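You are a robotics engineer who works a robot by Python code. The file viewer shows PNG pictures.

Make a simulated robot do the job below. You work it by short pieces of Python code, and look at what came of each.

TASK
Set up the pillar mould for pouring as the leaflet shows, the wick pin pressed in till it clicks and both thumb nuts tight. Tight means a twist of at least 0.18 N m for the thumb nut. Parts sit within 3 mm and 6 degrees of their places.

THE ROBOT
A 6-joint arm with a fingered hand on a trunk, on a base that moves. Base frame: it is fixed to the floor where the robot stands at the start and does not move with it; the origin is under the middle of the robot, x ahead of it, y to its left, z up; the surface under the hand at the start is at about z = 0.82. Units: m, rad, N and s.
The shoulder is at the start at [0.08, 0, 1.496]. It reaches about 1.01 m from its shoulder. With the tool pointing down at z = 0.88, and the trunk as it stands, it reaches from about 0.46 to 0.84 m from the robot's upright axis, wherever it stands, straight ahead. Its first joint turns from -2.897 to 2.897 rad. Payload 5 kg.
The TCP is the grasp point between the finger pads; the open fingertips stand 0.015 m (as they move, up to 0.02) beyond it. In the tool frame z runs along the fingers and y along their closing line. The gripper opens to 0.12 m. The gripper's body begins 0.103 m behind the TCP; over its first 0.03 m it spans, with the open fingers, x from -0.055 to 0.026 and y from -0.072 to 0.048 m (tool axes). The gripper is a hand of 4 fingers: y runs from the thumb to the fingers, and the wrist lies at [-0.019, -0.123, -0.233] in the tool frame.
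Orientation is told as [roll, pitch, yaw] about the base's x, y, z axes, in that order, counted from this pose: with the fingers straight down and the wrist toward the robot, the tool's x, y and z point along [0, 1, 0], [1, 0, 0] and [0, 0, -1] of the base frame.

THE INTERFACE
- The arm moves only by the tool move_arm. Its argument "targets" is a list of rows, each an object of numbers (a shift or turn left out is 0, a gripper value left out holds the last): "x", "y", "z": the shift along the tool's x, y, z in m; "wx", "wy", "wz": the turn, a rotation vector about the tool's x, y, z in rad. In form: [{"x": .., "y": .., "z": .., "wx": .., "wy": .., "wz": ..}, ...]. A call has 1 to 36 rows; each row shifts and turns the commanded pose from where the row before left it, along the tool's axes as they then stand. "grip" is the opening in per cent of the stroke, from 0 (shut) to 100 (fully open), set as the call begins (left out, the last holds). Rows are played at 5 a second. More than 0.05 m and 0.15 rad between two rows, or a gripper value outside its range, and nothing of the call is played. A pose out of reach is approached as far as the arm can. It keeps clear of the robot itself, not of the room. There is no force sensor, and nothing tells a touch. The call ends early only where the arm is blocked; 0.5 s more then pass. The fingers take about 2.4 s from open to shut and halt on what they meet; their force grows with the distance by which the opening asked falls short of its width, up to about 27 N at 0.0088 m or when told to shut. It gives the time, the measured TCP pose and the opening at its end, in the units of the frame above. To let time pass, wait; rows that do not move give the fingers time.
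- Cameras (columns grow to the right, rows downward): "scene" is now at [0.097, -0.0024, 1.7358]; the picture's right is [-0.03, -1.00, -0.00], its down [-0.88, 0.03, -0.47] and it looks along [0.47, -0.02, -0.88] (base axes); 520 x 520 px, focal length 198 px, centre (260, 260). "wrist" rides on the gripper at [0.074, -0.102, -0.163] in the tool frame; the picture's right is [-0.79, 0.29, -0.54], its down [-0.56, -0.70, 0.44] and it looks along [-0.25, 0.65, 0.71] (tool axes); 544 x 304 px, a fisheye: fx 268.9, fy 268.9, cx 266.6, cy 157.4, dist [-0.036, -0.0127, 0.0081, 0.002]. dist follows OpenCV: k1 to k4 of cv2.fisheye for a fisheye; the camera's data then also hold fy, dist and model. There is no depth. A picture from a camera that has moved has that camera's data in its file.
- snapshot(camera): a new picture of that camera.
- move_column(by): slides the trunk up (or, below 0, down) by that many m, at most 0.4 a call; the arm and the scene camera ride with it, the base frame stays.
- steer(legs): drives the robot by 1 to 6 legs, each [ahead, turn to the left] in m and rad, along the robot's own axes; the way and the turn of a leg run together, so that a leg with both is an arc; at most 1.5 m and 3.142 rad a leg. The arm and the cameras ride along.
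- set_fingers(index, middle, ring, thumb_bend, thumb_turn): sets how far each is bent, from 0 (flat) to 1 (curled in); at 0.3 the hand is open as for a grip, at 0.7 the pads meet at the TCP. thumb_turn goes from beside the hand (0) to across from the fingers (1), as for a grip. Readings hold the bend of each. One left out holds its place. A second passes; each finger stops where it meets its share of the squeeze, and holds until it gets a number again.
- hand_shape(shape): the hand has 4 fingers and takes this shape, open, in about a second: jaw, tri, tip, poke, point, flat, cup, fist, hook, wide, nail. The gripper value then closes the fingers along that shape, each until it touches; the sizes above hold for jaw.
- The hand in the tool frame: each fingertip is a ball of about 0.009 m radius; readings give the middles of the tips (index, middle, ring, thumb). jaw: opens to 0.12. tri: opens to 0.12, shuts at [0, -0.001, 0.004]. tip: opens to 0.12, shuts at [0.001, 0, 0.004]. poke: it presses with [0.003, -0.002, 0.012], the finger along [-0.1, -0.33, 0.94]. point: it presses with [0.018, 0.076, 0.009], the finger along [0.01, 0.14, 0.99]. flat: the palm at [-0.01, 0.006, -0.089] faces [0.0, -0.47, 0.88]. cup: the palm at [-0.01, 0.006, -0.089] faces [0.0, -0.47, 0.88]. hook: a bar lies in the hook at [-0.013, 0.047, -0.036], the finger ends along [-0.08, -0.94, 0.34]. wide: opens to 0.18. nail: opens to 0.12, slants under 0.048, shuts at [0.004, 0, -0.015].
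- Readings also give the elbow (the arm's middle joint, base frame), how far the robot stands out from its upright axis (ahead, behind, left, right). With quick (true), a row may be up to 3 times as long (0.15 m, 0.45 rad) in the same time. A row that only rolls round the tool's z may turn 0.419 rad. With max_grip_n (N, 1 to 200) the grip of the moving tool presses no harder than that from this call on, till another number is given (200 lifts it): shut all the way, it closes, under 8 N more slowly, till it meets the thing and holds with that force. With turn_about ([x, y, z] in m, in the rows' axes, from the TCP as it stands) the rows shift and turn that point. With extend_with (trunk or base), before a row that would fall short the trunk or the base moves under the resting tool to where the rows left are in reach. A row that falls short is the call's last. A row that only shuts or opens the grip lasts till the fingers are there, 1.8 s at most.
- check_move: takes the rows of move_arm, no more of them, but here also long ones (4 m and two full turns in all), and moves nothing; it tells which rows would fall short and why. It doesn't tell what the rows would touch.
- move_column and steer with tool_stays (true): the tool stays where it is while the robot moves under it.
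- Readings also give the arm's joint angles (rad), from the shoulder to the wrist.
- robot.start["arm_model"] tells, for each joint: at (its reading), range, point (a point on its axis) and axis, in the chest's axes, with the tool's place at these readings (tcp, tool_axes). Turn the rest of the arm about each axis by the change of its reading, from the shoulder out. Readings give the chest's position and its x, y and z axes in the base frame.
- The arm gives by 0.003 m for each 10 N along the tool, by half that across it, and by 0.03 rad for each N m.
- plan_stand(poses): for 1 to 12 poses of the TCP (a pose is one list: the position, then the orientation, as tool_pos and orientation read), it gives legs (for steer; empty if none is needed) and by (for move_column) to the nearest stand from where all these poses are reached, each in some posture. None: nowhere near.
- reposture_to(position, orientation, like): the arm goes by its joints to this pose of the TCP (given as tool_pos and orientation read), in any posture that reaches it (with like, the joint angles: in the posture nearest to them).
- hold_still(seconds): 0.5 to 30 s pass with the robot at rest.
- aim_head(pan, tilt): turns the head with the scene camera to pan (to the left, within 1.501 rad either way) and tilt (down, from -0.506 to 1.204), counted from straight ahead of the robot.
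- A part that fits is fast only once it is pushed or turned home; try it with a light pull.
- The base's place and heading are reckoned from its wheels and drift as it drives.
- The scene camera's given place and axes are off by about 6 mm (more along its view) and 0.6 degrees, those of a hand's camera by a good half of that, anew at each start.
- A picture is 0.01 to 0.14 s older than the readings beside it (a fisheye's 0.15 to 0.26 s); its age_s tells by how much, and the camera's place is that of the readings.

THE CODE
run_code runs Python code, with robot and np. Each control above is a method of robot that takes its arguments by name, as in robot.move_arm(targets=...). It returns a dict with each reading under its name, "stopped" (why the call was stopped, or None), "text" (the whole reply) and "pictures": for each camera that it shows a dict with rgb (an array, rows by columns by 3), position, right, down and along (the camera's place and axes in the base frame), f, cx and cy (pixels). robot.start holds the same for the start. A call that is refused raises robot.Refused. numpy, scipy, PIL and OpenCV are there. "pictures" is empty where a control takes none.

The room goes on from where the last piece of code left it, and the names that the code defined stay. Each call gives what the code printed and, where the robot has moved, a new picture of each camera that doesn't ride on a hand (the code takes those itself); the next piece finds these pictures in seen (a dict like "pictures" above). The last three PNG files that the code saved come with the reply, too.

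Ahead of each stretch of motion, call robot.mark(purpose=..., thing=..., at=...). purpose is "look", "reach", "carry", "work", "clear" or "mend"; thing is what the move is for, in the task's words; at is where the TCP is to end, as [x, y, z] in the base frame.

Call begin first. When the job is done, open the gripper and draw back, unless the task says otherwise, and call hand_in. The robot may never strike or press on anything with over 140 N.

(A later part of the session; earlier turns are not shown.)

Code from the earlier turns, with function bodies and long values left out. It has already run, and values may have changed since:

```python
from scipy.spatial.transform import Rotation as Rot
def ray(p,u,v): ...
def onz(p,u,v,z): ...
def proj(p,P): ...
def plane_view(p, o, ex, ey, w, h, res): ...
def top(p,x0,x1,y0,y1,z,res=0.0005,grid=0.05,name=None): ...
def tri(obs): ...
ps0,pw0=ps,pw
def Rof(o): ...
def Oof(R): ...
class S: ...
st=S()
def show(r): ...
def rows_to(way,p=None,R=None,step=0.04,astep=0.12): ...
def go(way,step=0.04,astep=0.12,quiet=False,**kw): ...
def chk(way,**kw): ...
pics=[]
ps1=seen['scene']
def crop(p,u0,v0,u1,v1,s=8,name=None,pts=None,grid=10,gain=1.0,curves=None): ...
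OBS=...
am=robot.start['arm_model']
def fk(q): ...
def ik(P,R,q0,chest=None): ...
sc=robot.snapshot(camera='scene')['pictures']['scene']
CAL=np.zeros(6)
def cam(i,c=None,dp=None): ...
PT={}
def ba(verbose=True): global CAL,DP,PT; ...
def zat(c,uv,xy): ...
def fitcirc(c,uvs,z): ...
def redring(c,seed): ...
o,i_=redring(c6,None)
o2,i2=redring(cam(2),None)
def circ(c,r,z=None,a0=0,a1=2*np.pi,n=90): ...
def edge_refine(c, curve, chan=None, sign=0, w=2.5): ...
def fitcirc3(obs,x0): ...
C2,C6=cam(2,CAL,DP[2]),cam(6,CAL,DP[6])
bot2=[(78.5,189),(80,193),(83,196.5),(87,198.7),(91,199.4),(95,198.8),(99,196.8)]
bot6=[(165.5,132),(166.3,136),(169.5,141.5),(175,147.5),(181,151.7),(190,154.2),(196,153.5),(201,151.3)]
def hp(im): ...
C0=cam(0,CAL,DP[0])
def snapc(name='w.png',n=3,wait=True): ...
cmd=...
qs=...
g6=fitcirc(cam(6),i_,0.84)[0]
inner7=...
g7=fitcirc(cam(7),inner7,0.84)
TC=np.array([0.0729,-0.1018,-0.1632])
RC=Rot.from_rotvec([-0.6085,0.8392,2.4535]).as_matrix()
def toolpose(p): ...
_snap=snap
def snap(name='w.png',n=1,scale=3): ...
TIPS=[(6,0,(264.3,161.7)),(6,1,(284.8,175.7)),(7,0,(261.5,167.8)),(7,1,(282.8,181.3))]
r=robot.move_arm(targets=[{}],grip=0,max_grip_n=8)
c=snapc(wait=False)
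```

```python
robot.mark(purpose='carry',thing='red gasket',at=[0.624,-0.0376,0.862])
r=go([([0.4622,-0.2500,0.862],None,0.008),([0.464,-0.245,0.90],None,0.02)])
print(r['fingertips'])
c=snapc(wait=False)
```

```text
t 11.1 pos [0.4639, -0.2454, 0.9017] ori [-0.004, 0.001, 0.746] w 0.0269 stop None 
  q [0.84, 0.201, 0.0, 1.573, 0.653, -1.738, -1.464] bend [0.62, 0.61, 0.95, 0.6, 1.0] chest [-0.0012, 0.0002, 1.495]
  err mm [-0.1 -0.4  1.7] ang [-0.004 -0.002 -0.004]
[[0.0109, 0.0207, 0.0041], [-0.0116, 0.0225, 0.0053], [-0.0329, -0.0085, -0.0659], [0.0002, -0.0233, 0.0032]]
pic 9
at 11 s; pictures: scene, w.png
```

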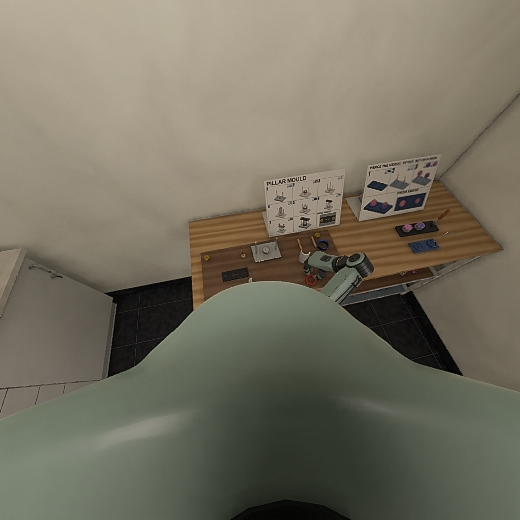

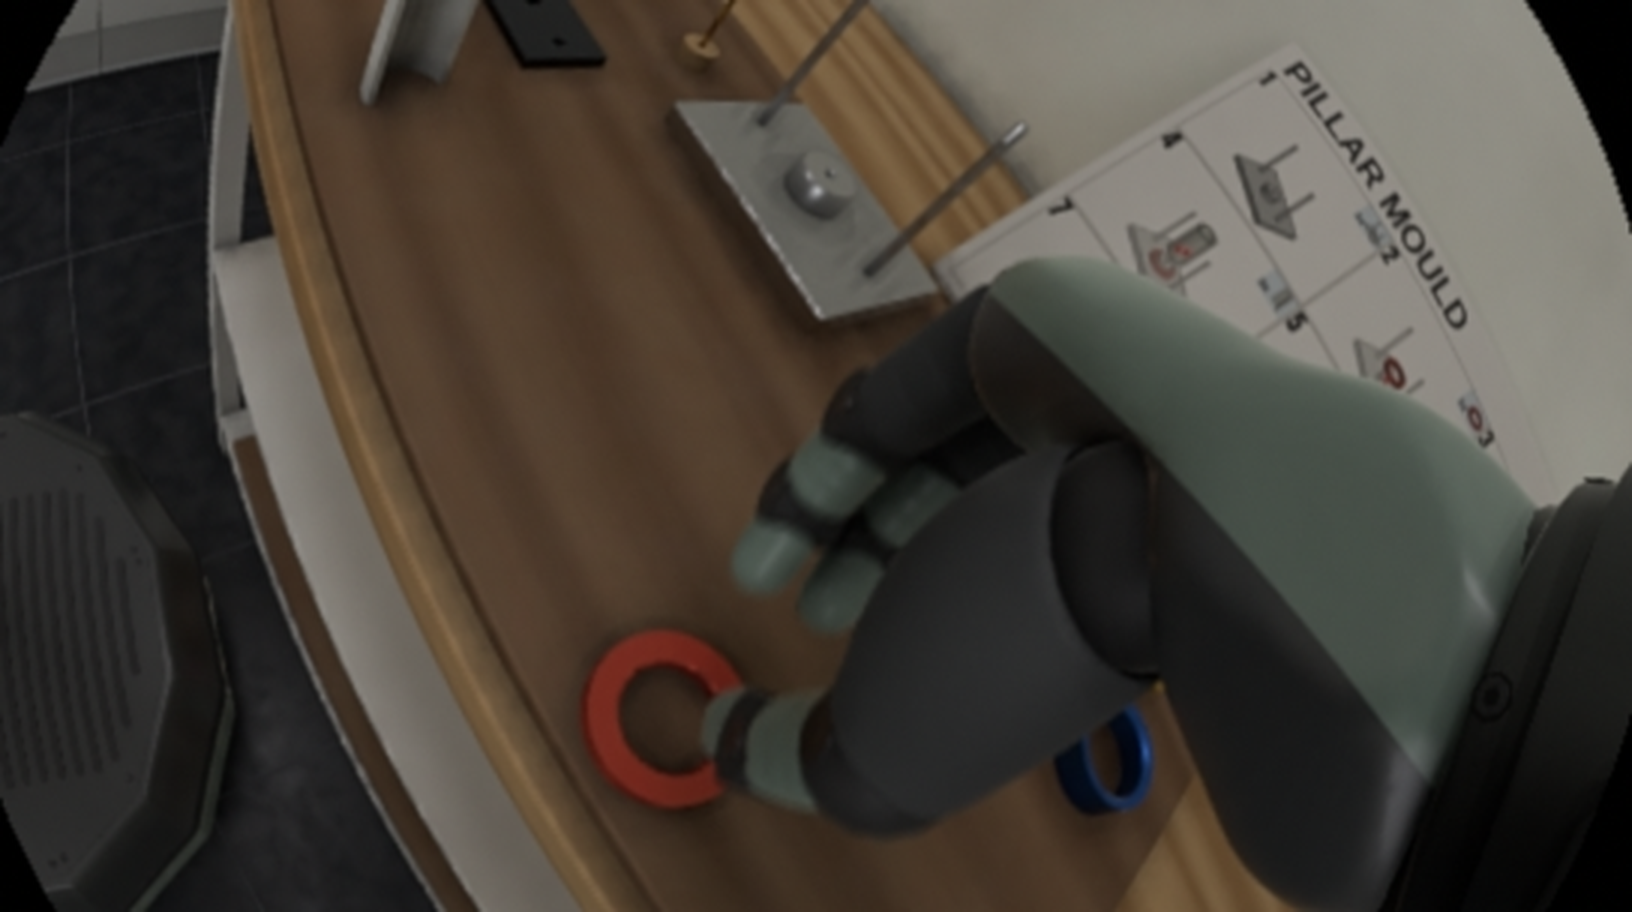

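```python
c9=cam(9);c8=cam(8)
o9,i9=redring(c9,None)
crop(c9,185,195,265,280,12,'a.png',gain=1.8,curves=[circ([0.4624,-0.2507,0.8376],0.0283),circ([0.4624,-0.2507,0.832],0.0283),circ([0.4624,-0.2507,0.8376],0.018)])
crop(c8,210,150,310,275,10,'b.png',gain=1.8,pts=[c8['tool_pos']+c8['tool_R']@np.array(t) for t in c8['tips']],curves=[circ([0.4624,-0.2507,0.8376],0.0283),circ([0.4624,-0.2507,0.832],0.0283),circ([0.4624,-0.2507,0.8376],0.018)])
crop(c9,110,0,350,115,6,'c.png',gain=1.6,pts=list(PT.values()))
C0,C2,C6,C7=[cam(i,CAL,DP[i]) for i in (0,2,6,7)]
print('bottom',fitcirc3([(C2,bot2),(C6,bot6)],[0.575,-0.225,0.835,0.022]))
for z in (0.836,0.838,0.84): print(z,fitcirc(C6,o,z),fitcirc(C6,i_,z),fitcirc(C2,o2,z),fitcirc(C2,i2,z))
for (ca,cb,reg) in [(C0,C6,(0.63,0.70,-0.18,-0.125)),(C6,C7,(0.41,0.54,-0.19,-0.10)),(C2,C7,(0.43,0.54,-0.19,-0.13))]:
    out=[]
    for z in np.arange(0.824,0.840,0.001):
        a=hp(top(ca,*reg,z,res=0.001,grid=0));b=hp(top(cb,*reg,z,res=0.001,grid=0)); out.append('%.3f:%.2f'%(z,np.corrcoef(a.ravel(),b.ravel())[0,1]))
    print(' '.join(out))
```

```text
Traceback (most recent call last):
  File "code20", line 3, in <module>
    o9,i9=redring(c9,None)
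    ^^^^^
ValueError: not enough values to unpack (expected 2, got 1)
at 11 s; pictures: none, as the robot has not moved
```

```python
crop(c9,185,195,265,280,12,'a.png',gain=1.8,curves=[circ([0.4624,-0.2507,0.8376],0.0283),circ([0.4624,-0.2507,0.832],0.0283),circ([0.4624,-0.2507,0.8376],0.018)])
crop(c8,210,150,310,275,10,'b.png',gain=1.8,pts=[c8['tool_pos']+c8['tool_R']@np.array(t) for t in c8['tips']],curves=[circ([0.4624,-0.2507,0.8376],0.0283),circ([0.4624,-0.2507,0.832],0.0283),circ([0.4624,-0.2507,0.8376],0.018)])
crop(c9,110,0,350,115,6,'c.png',gain=1.6,pts=list(PT.values()))
C0,C2,C6,C7=[cam(i,CAL,DP[i]) for i in (0,2,6,7)]
print('bottom',fitcirc3([(C2,bot2),(C6,bot6)],[0.575,-0.225,0.835,0.022]))
for z in (0.836,0.838,0.84): print(z,fitcirc(C6,o,z),fitcirc(C6,i_,z),fitcirc(C2,o2,z),fitcirc(C2,i2,z))
for (ca,cb,reg) in [(C0,C6,(0.63,0.70,-0.18,-0.125)),(C6,C7,(0.41,0.54,-0.19,-0.10)),(C2,C7,(0.43,0.54,-0.19,-0.13))]:
    out=[]
    for z in np.arange(0.824,0.840,0.001):
        a=hp(top(ca,*reg,z,res=0.001,grid=0));b=hp(top(cb,*reg,z,res=0.001,grid=0)); out.append('%.3f:%.2f'%(z,np.corrcoef(a.ravel(),b.ravel())[0,1]))
    print(' '.join(out))
```

```text
bottom (array([ 0.57882586, -0.2272804 ,  0.83307234,  0.02266453]), np.float64(0.39501757920618796))
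0.836 (array([ 0.4634, -0.2508,  0.0284]), np.float64(0.37)) (array([ 0.4626, -0.2507,  0.018 ]), np.float64(0.33)) (array([ 0.5184, -0.3132,  0.0279]), np.float64(0.49)) (array([ 0.5181, -0.3133,  0.0181]), np.float64(0.39))
0.838 (array([ 0.463 , -0.2506,  0.0281]), np.float64(0.37)) (array([ 0.4622, -0.2505,  0.0178]), np.float64(0.33)) (array([ 0.5182, -0.3132,  0.0277]), np.float64(0.49)) (array([ 0.5178, -0.3133,  0.018 ]), np.float64(0.39))
0.84 (array([ 0.4626, -0.2505,  0.0278]), np.float64(0.36)) (array([ 0.4618, -0.2504,  0.0177]), np.float64(0.33)) (array([ 0.5179, -0.3132,  0.0276]), np.float64(0.49)) (array([ 0.5176, -0.3133,  0.0179]), np.float64(0.39))
0.824:0.55 0.825:0.64 0.826:0.72 0.827:0.79 0.828:0.84 0.829:0.89 0.830:0.92 0.831:0.94 0.832:0.94 0.833:0.92 0.834:0.87 0.835:0.78 0.836:0.66 0.837:0.53 0.838:0.39 0.839:0.25 0.840:0.12
0.824:0.00 0.825:0.00 0.826:0.00 0.827:0.01 0.828:0.01 0.829:0.02 0.830:0.02 0.831:0.03 0.832:0.03 0.833:0.04 0.834:0.05 0.835:0.05 0.836:0.06 0.837:0.06 0.838:0.06 0.839:0.07 0.840:0.07
0.824:0.10 0.825:0.10 0.826:0.10 0.827:0.11 0.828:0.11 0.829:0.11 0.830:0.11 0.831:0.11 0.832:0.11 0.833:0.10 0.834:0.10 0.835:0.09 0.836:0.09 0.837:0.08 0.838:0.08 0.839:0.07 0.840:0.06
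at 11 s; pictures: a.png, b.png, c.png
```

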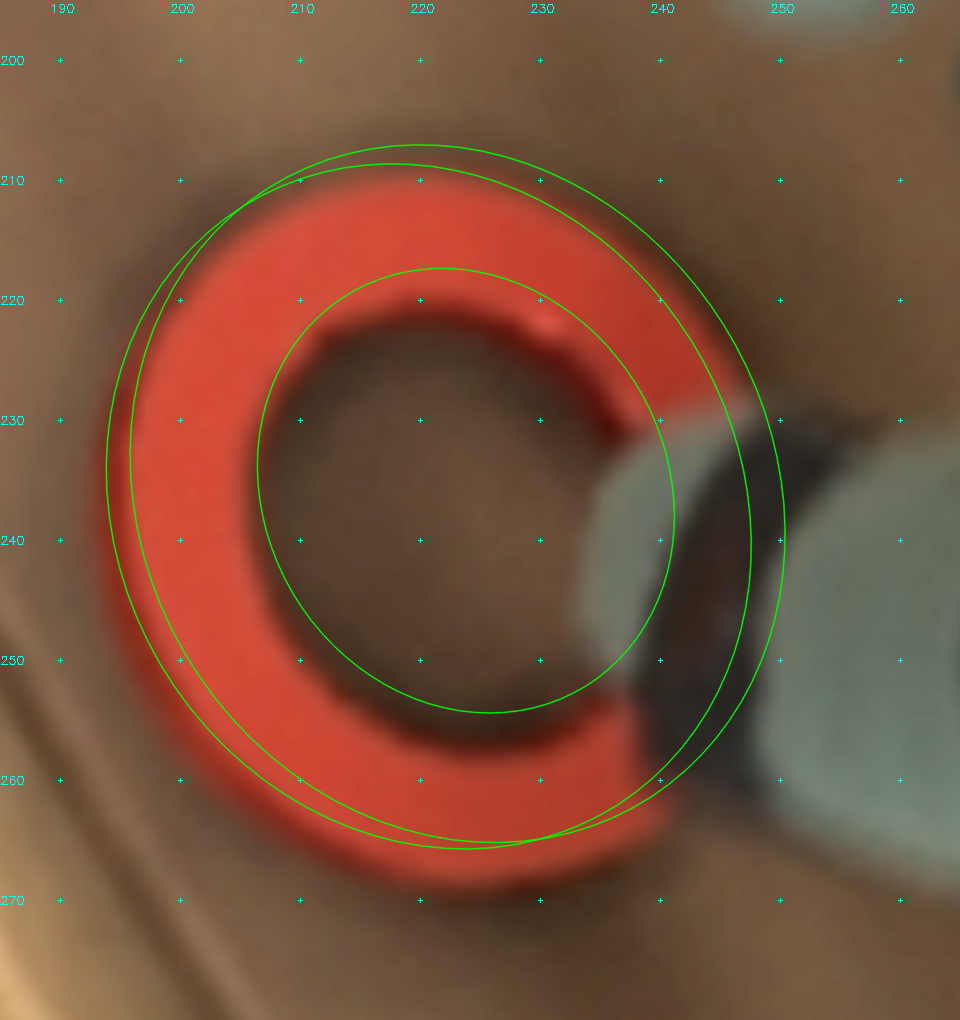

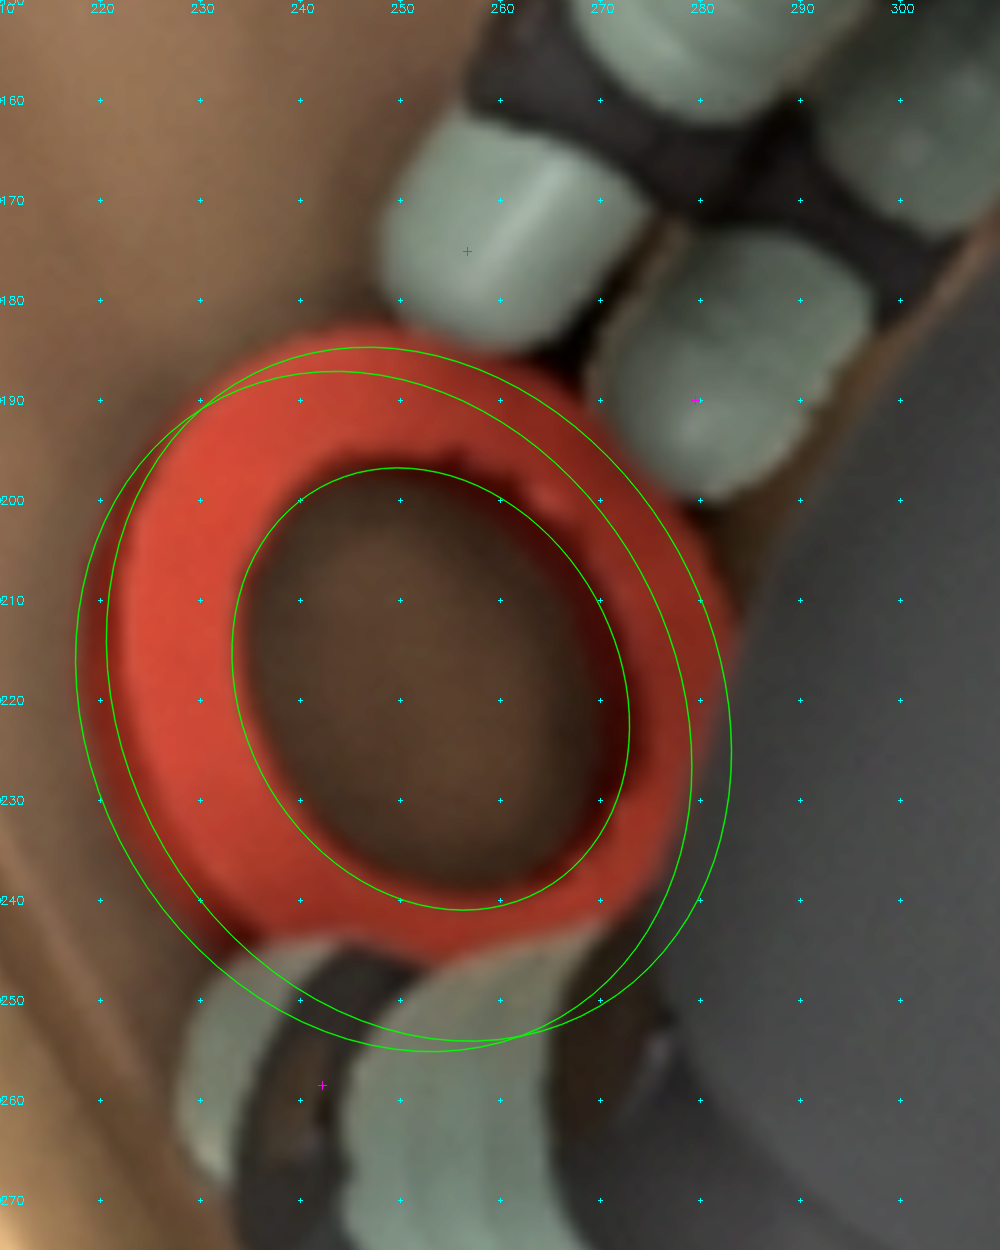

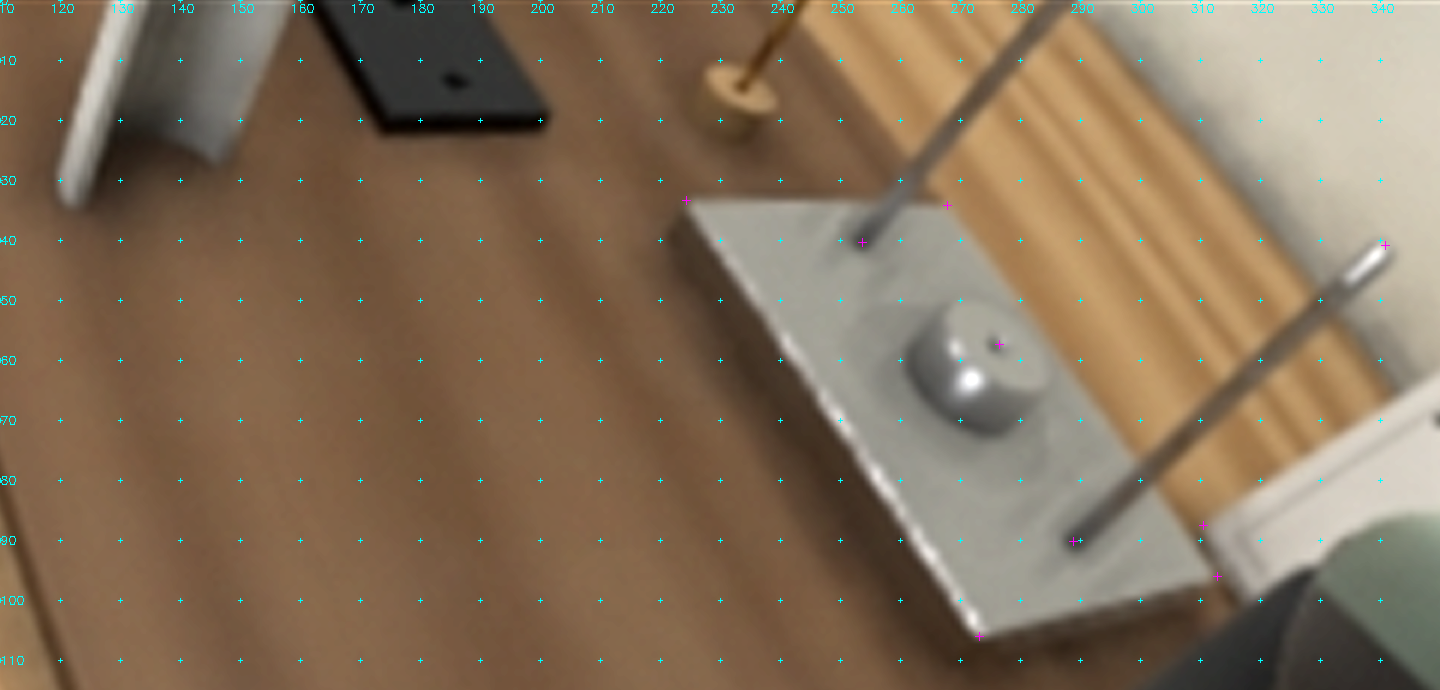

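```python
g=fitcirc(c9,[(205.3,237),(207,228),(212,222.3),(220,219.8),(229,221.5),(208,248),(214,254.5),(225,258.2),(234,255.7)],0.8376);print(g)
gx,gy=g[0][:2]
Rg=Rof([0,0,0.75])@Rot.from_rotvec([-0.015,0,0]).as_matrix()
print(Rg@[0,-0.036,0.0034],Rg@[0,0.033,0.005])
robot.mark(purpose='mend',thing='red gasket',at=[gx,gy,0.843])
r=go([([gx,gy+0.0005,0.865],Rg,0.008),([gx,gy+0.0005,0.850],None,0.008),([gx,gy+0.0005,0.8428],None,0.004)],grip=55)
print(r['fingertips'])
c=snapc('a.png',wait=False);print(c['tool_pos'])
```

```text
(array([ 0.4606, -0.2533,  0.0187]), np.float64(0.28))
[-0.02630052 -0.02450147 -0.0039396 ] [ 0.02419789  0.02254267 -0.00450446]
t 13.7 pos [0.4619, -0.2532, 0.8449] ori [-0.001, -0.013, 0.746] w 0.064 stop None 
  q [0.86, 0.215, 0.0, 1.386, 0.658, -1.616, -1.583] bend [0.48, 0.48, 0.95, 0.5, 1.0] chest [-0.0019, -0.0, 1.4963]
  err mm [ 1.3 -0.4  2.1] ang [-0.002  0.001 -0.004]
[[0.0107, 0.0415, 0.0056], [-0.011, 0.0424, 0.0058], [-0.0329, -0.0085, -0.0659], [-0.0006, -0.0426, 0.0039]]
pic 10
[ 0.46108332 -0.25314214  0.84758389]
at 14 s; pictures: scene, a.png
```

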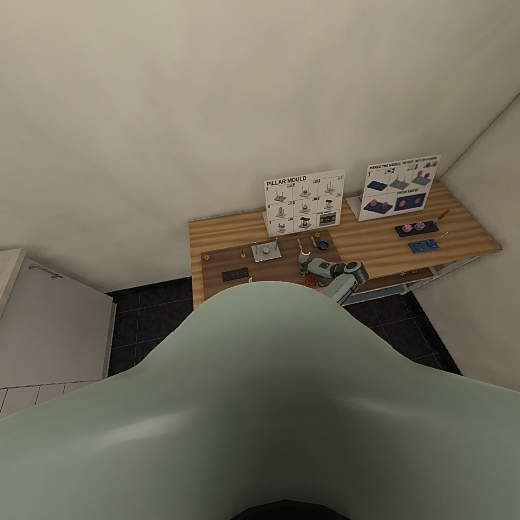

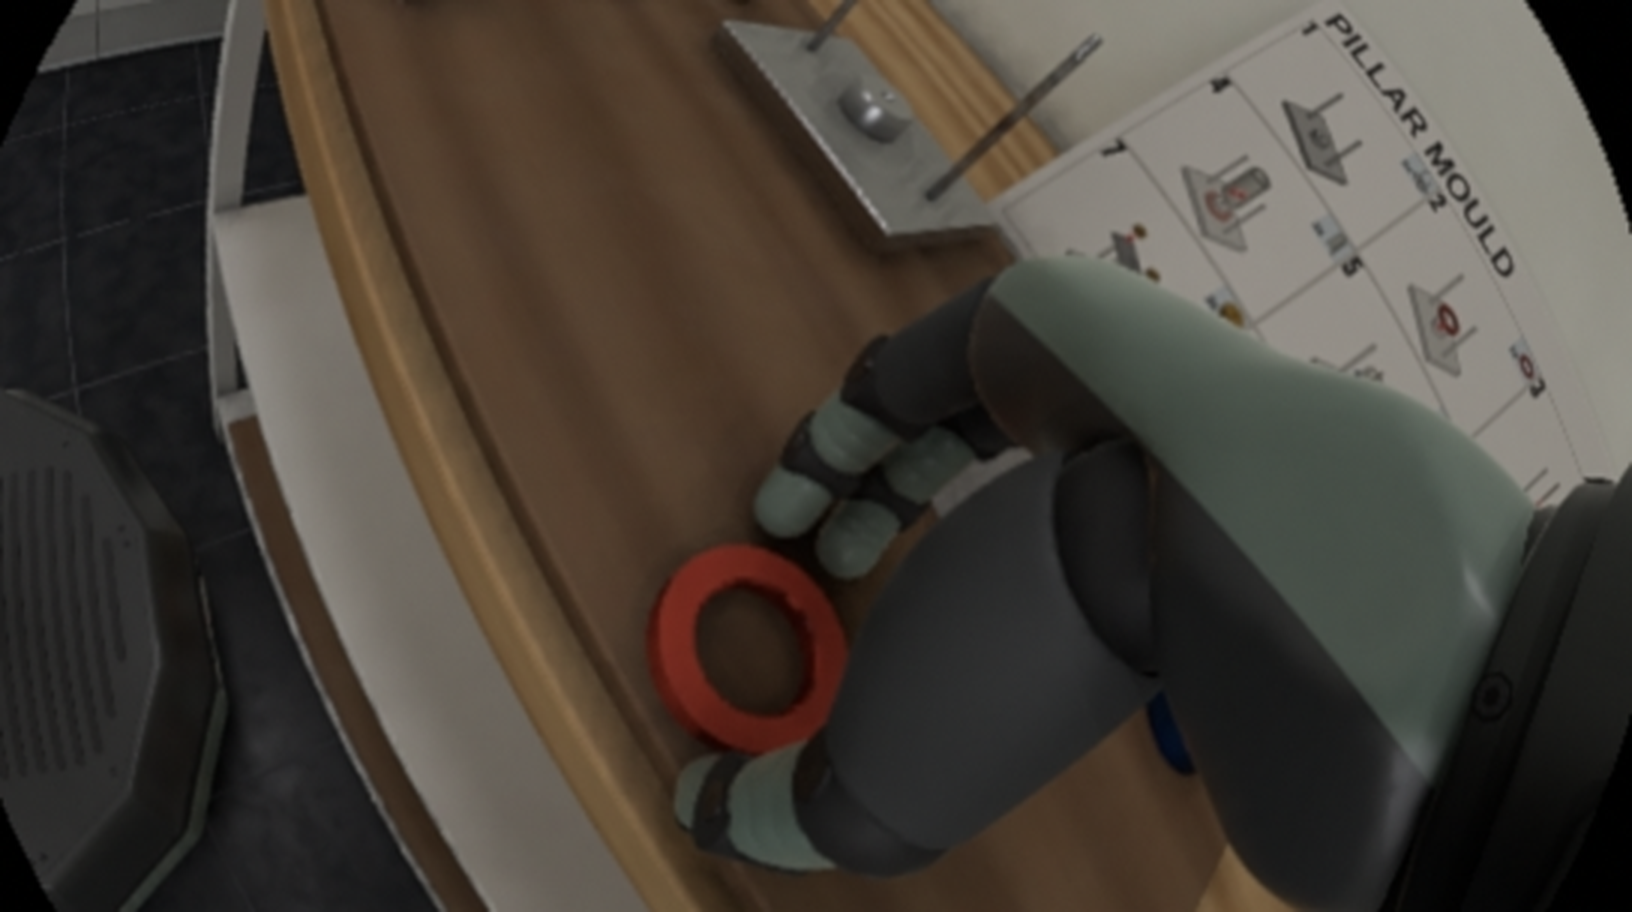

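```python
r=go([([gx,gy,0.856],Rof([0,0,0.75]))])
r=robot.hand_shape(shape='nail'); st.r=r; print(r['fingertips'],r['width'])
r=robot.move_arm(targets=[{}],grip=52,max_grip_n=200); st.r=r; show(r); print(r['fingertips'])
c=snapc('a.png');print(c['tool_pos'],st.r['fingertips'],st.r['width'])
crop(c,200,130,330,295,8,'b.png',gain=1.8,pts=[c['tool_pos']+c['tool_R']@np.array(t) for t in c['tips']]);
```

```text
t 14.3 pos [0.4611, -0.2531, 0.8567] ori [-0.002, -0.002, 0.749] w 0.0656 stop None 
  q [0.855, 0.209, 0.0, 1.426, 0.648, -1.642, -1.559] bend [0.48, 0.48, 0.95, 0.48, 1.0] chest [0.0003, 0.0, 1.4961]
  err mm [0.5 0.2 0.7] ang [-0.    -0.003 -0.001]
[[0.0005, 0.066, 0.0037], [-0.0114, -0.0046, -0.0532], [-0.0329, -0.0085, -0.0659], [0.0004, -0.0692, 0.0017]] 0.1162
t 16.9 pos [0.4614, -0.2535, 0.8566] ori [-0.002, -0.002, 0.749] w 0.0627 stop None 
  q [0.855, 0.211, 0.0, 1.426, 0.648, -1.641, -1.559] bend [0.52, 0.93, 0.95, 0.44, 1.0] chest [0.0006, -0.0004, 1.4962]
[[0.0, 0.0403, -0.0027], [-0.0104, -0.0035, -0.0555], [-0.0329, -0.0085, -0.0659], [-0.0023, -0.041, -0.0042]]
pic 11
[ 0.46227191 -0.25390862  0.85695633] [[0.0, 0.0403, -0.0027], [-0.0104, -0.0035, -0.0555], [-0.0329, -0.0085, -0.0659], [-0.0004, -0.0413, -0.0035]] 0.0627
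at 17 s; pictures: scene, a.png, b.png
```

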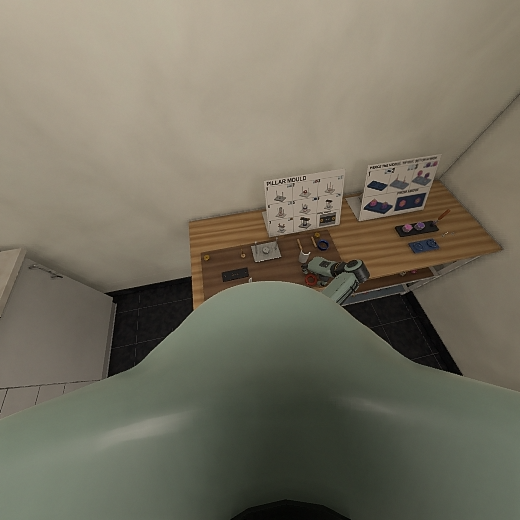

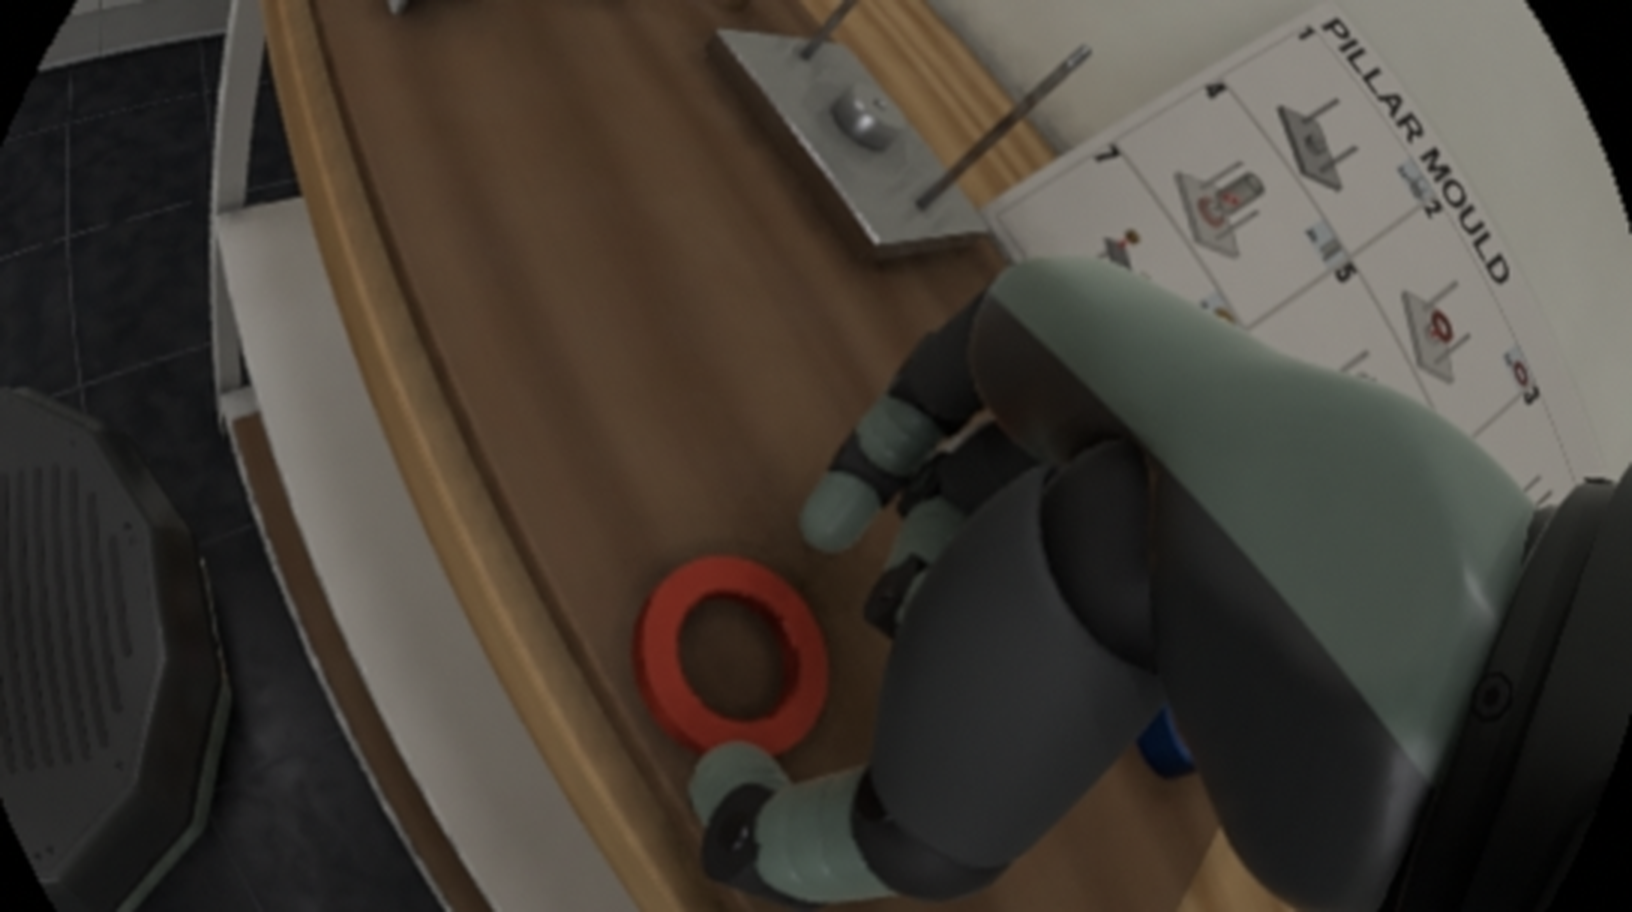

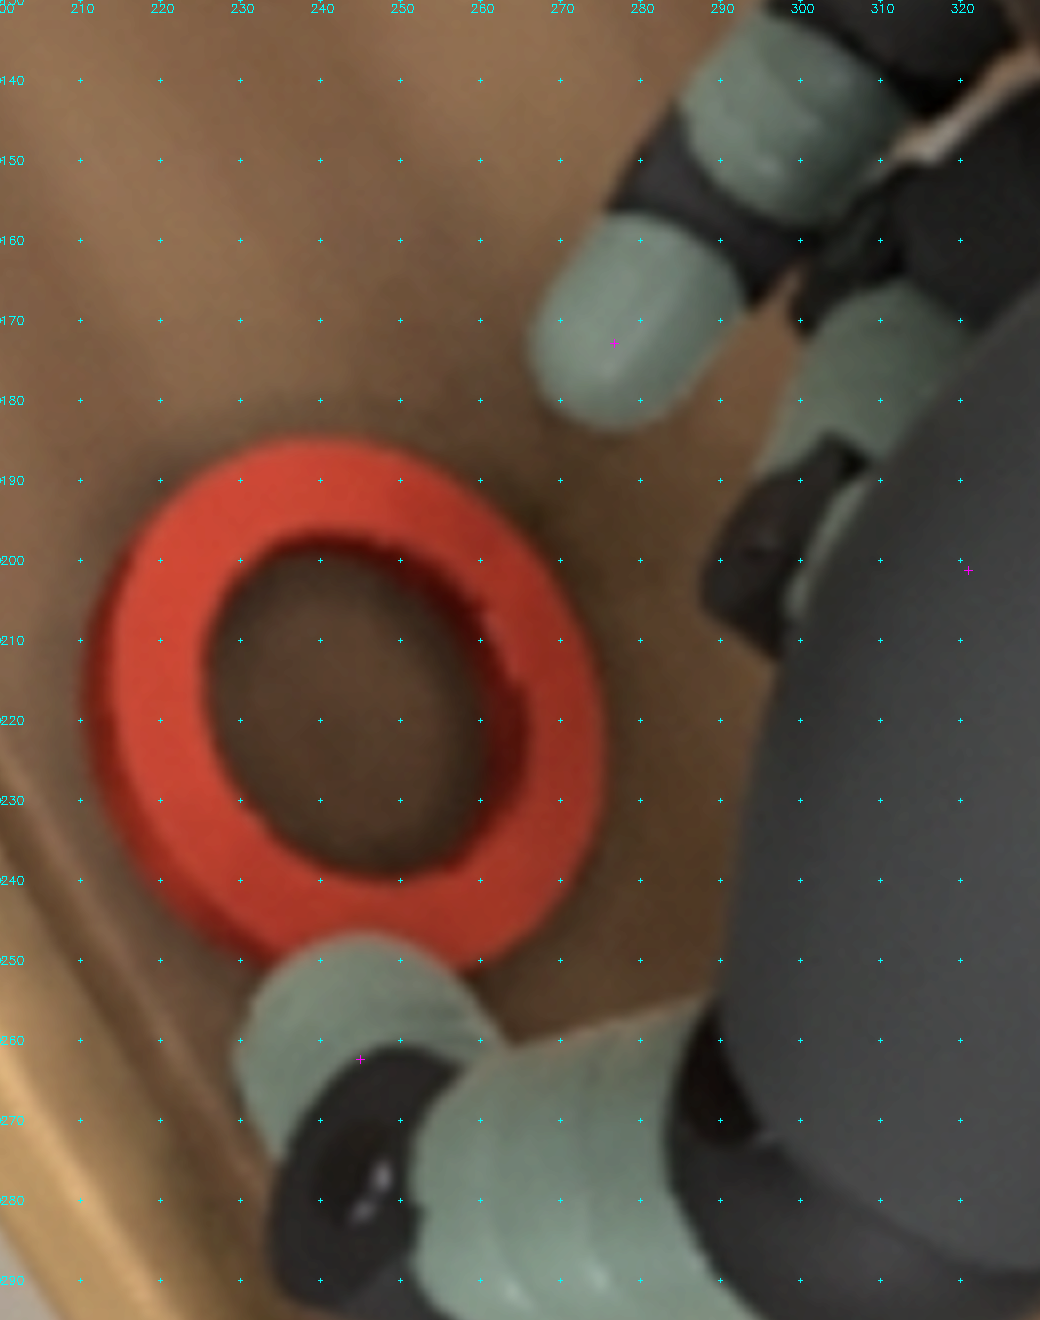

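```python
g=fitcirc(c,[(225,214),(226.5,205),(232,198.5),(240,196),(248,197.5),(256,202),(262,209),(266,220),(264.5,231),(258,238),(249,240.2),(239,237.5),(231,231),(226.5,223)],0.838);print(g)
gx,gy=g[0][:2]; Rg=Rof([0,0,0.75])
B=np.array([gx,gy,0])-0.0232*Rg[:,1]-0.003*Rg[:,0]-np.array([0.0008,-0.0005,0])
print(B)
r=go([([B[0],B[1],0.850],None,0.006),([B[0],B[1],0.840],None,0.005)],grip=17.5)
c=snapc('a.png');print(c['tool_pos'],st.r['fingertips'],st.r['width'])
crop(c,200,130,330,295,8,'b.png',gain=1.8,pts=[c['tool_pos']+c['tool_R']@np.array(t) for t in c['tips']]);
print(c['tool_R'].T@(np.array([gx,gy,0.838])-c['tool_pos']))
```

```text
(array([ 0.4616, -0.2517,  0.0188]), np.float64(0.67))
[ 0.44586973 -0.26920909  0.        ]
t 19.0 pos [0.4465, -0.2698, 0.8406] ori [-0.002, -0.002, 0.749] w 0.0233 stop None 
  q [0.904, 0.222, 0.0, 1.365, 0.644, -1.628, -1.627] bend [0.73, 0.93, 0.95, 0.48, 1.0] chest [0.0006, -0.0003, 1.4962]
  err mm [ 0.6 -0.6  0.6] ang [-0.    -0.003 -0.001]
pic 12
[ 0.44641299 -0.27083038  0.84017097] [[0.0044, 0.0203, -0.0146], [-0.0104, -0.0035, -0.0555], [-0.0329, -0.0085, -0.0659], [0.003, -0.0209, -0.0162]] 0.0219
[0.00367682 0.02415188 0.00212077]
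at 19 s; pictures: scene, a.png, b.png
```

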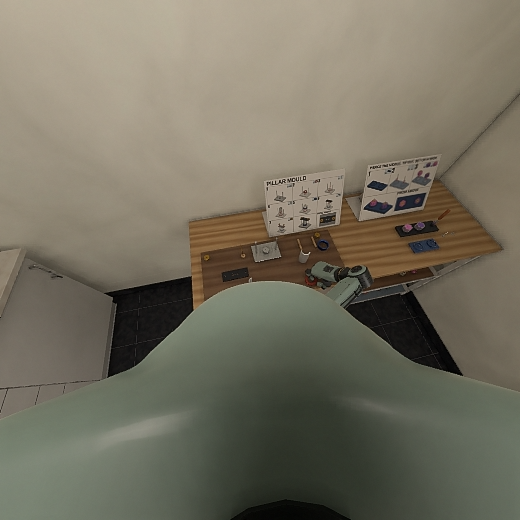

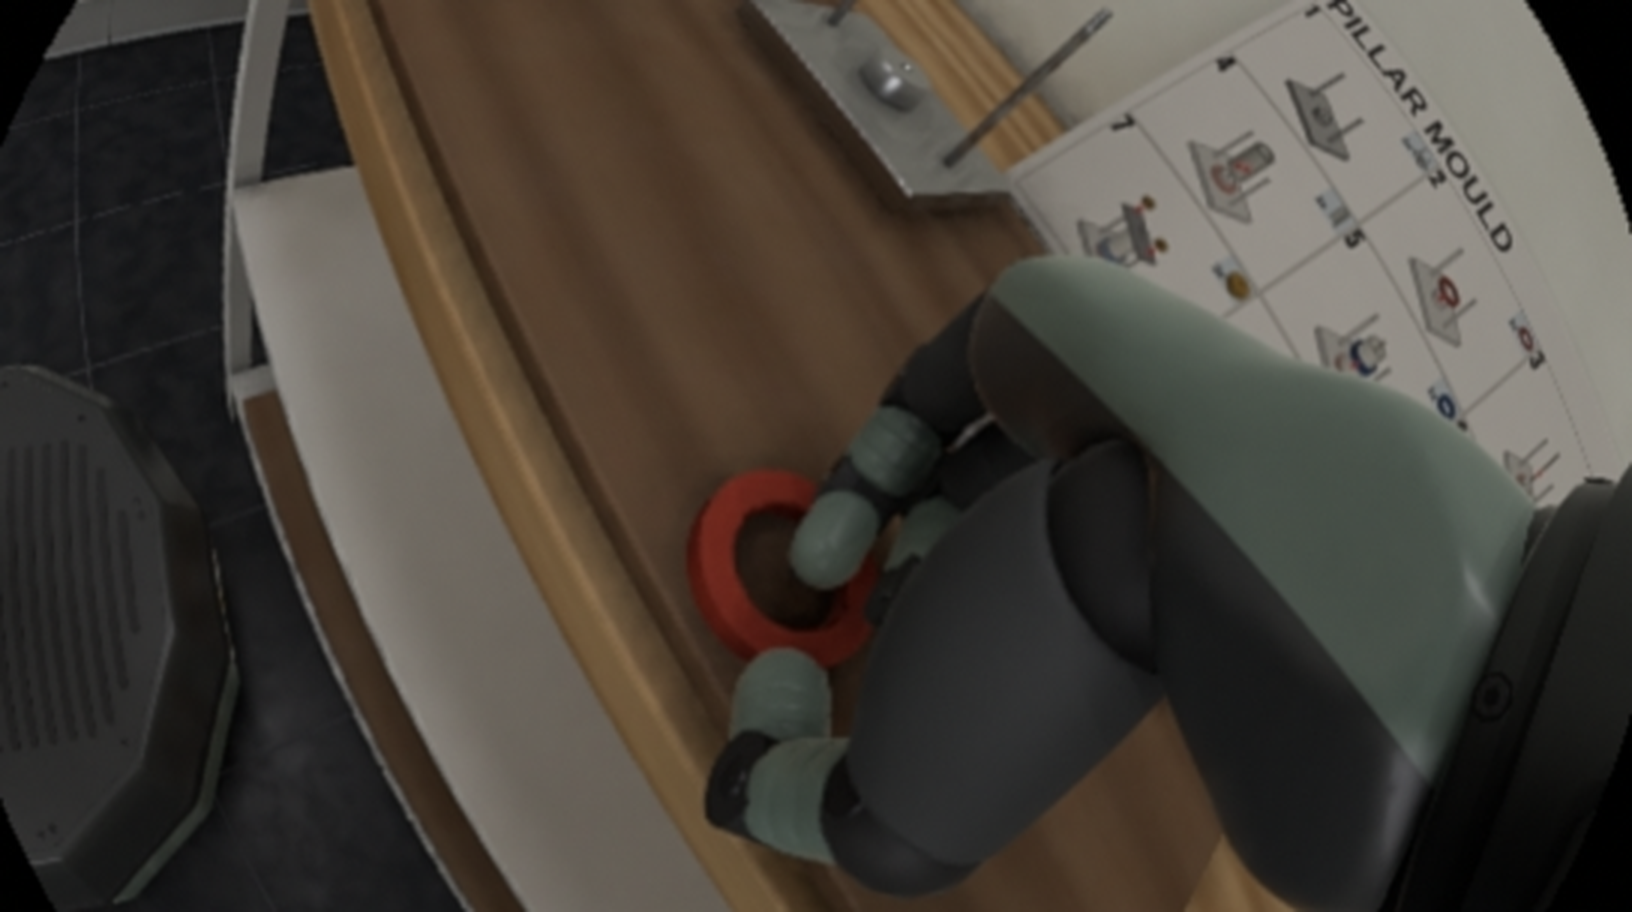

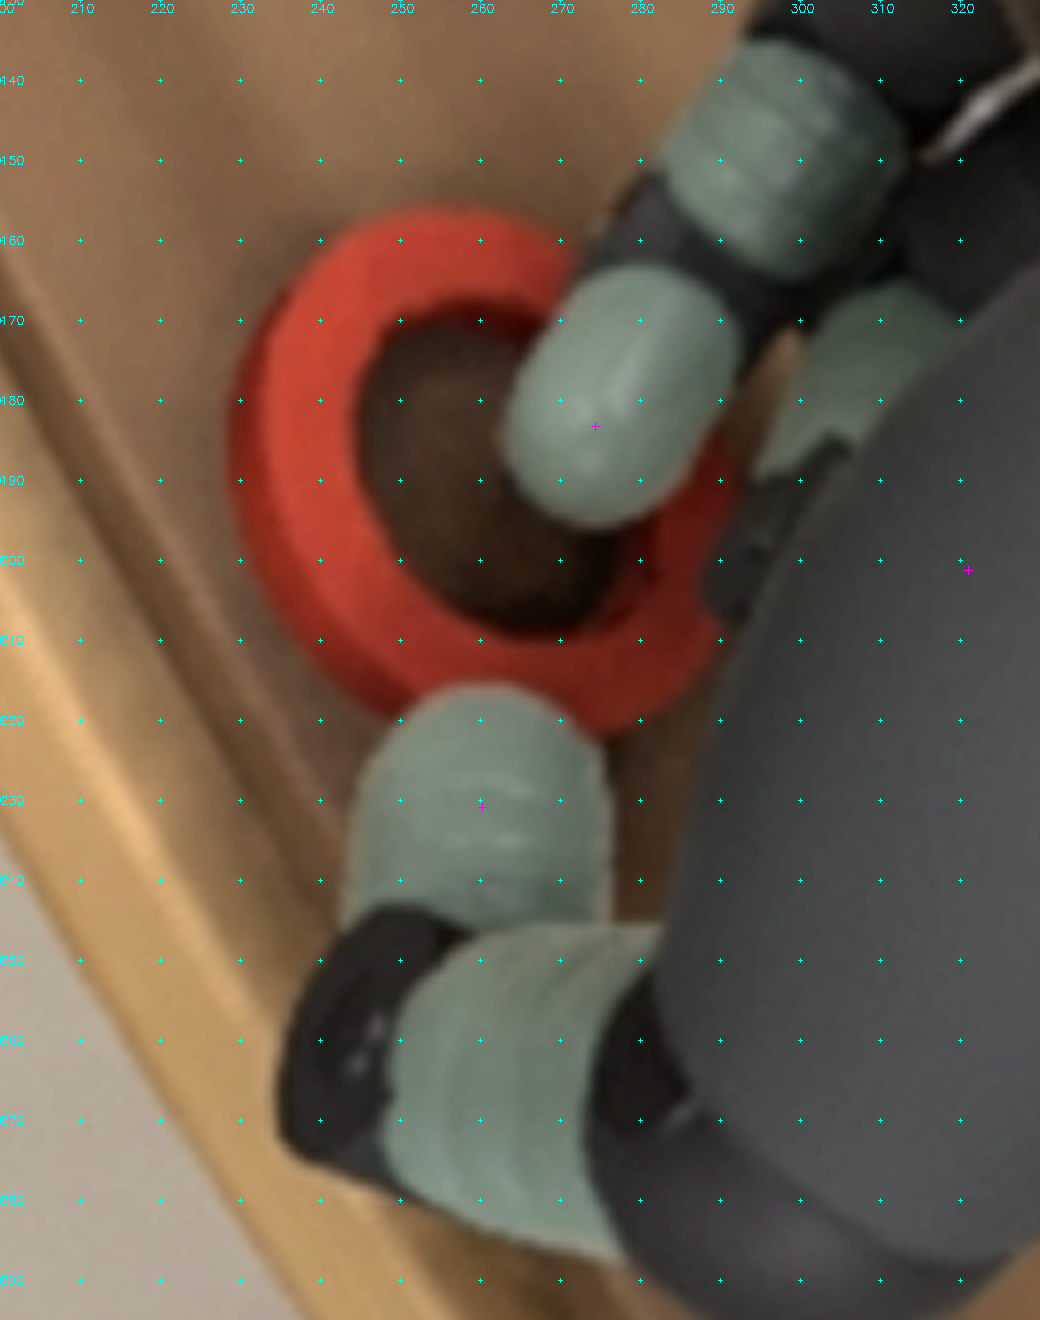

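```python
def truepose():
    return toolpose(robot.snapshot(camera='wrist')['pictures']['wrist'])
def lower(z0,z1,dz,thr=0.0013):
    base=None
    for z in np.arange(z0,z1-1e-6,-dz):
        r=go([([st.p[0],st.p[1],z],None,0.008)],quiet=True); P,R=truepose()
        e=P[2]-z; print('z %.4f true %.4f e %.1f tool %.4f'%(z,P[2],e*1e3,r['tool_pos'][2]),np.round((P-st.p)[:2]*1e3,1),r['fingertips'][0],r['fingertips'][3])
        if e>thr: break
B2=B+0.002*Rg[:,1]
r=go([([B2[0],B2[1],0.832],None,0.008)],quiet=True);print(truepose()[0],r['tool_pos'])
lower(0.830,0.824,0.0015,thr=0.0015)
c=snapc('a.png',wait=False)
```

```text
[ 0.44585041 -0.26850278  0.83271676] [0.4469, -0.2676, 0.8328]
z 0.8300 true 0.8302 e 0.2 tool 0.8302 [-0.3  0. ] [0.0044, 0.0203, -0.0146] [0.003, -0.0209, -0.0162]
z 0.8285 true 0.8299 e 1.4 tool 0.8299 [-0.1 -0.1] [0.0041, 0.0192, -0.0144] [0.003, -0.0209, -0.0162]
z 0.8270 true 0.8288 e 1.8 tool 0.8299 [ 0.1 -0.9] [0.0041, 0.0192, -0.0144] [0.003, -0.0209, -0.0162]
pic 13
at 21 s; pictures: scene, a.png
```

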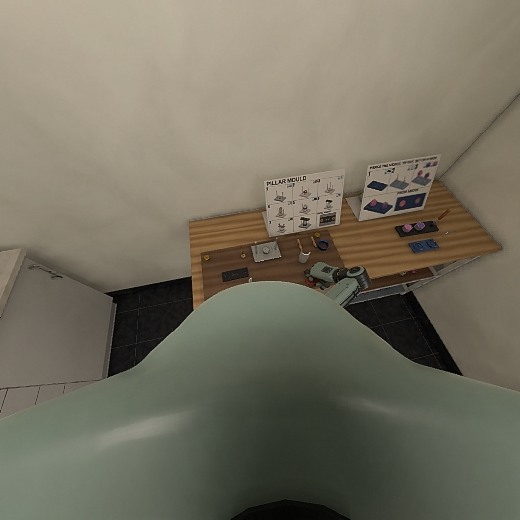

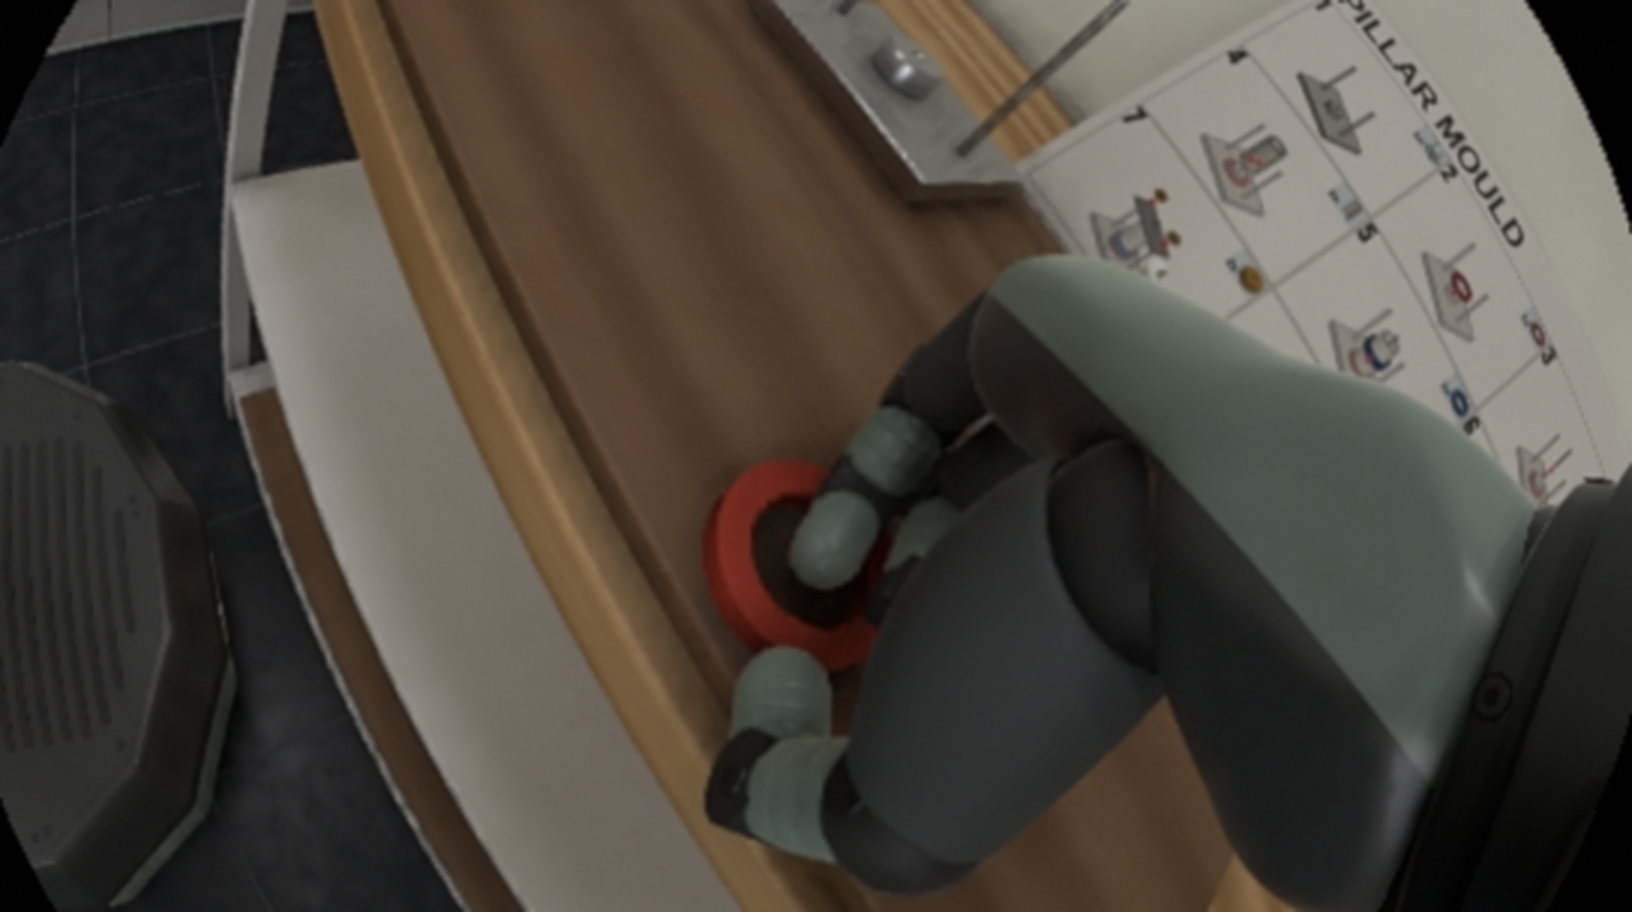

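```python
r=robot.move_arm(targets=[{}],grip=0,max_grip_n=5); st.r=r; show(r); print(r['fingertips'])
c=snapc('a.png',wait=False)
robot.mark(purpose='carry',thing='red gasket',at=[0.607,-0.054,0.862])
r=go([([st.p[0],st.p[1],0.859],None,0.008)]); print(r['fingertips'])
c=snapc('b.png',wait=False)
```

```text
t 22.5 pos [0.4488, -0.2672, 0.8286] ori [-0.001, 0.0, 0.747] w 0.0058 stop None 
  q [0.899, 0.223, 0.0, 1.323, 0.644, -1.595, -1.646] bend [0.75, 0.93, 0.95, 0.48, 1.0] chest [0.0007, 0.0, 1.4961]
[[0.0055, 0.0077, -0.0139], [-0.0104, -0.0035, -0.0555], [-0.0329, -0.0085, -0.0659], [0.0032, -0.0187, -0.0156]]
pic 14
t 23.8 pos [0.4463, -0.268, 0.8595] ori [-0.001, 0.0, 0.747] w 0.0024 stop None 
  q [0.901, 0.216, 0.0, 1.428, 0.648, -1.674, -1.59] bend [0.75, 0.99, 1.0, 0.48, 1.0] chest [0.0006, -0.0004, 1.4962]
  err mm [-1.  -0.2  0.5] ang [-0.001 -0.001 -0.003]
[[0.0048, 0.0068, -0.0138], [-0.011, -0.0042, -0.066], [-0.0329, -0.007, -0.074], [0.0037, -0.0154, -0.0169]]
pic 15
at 24 s; pictures: scene, a.png, b.png
```

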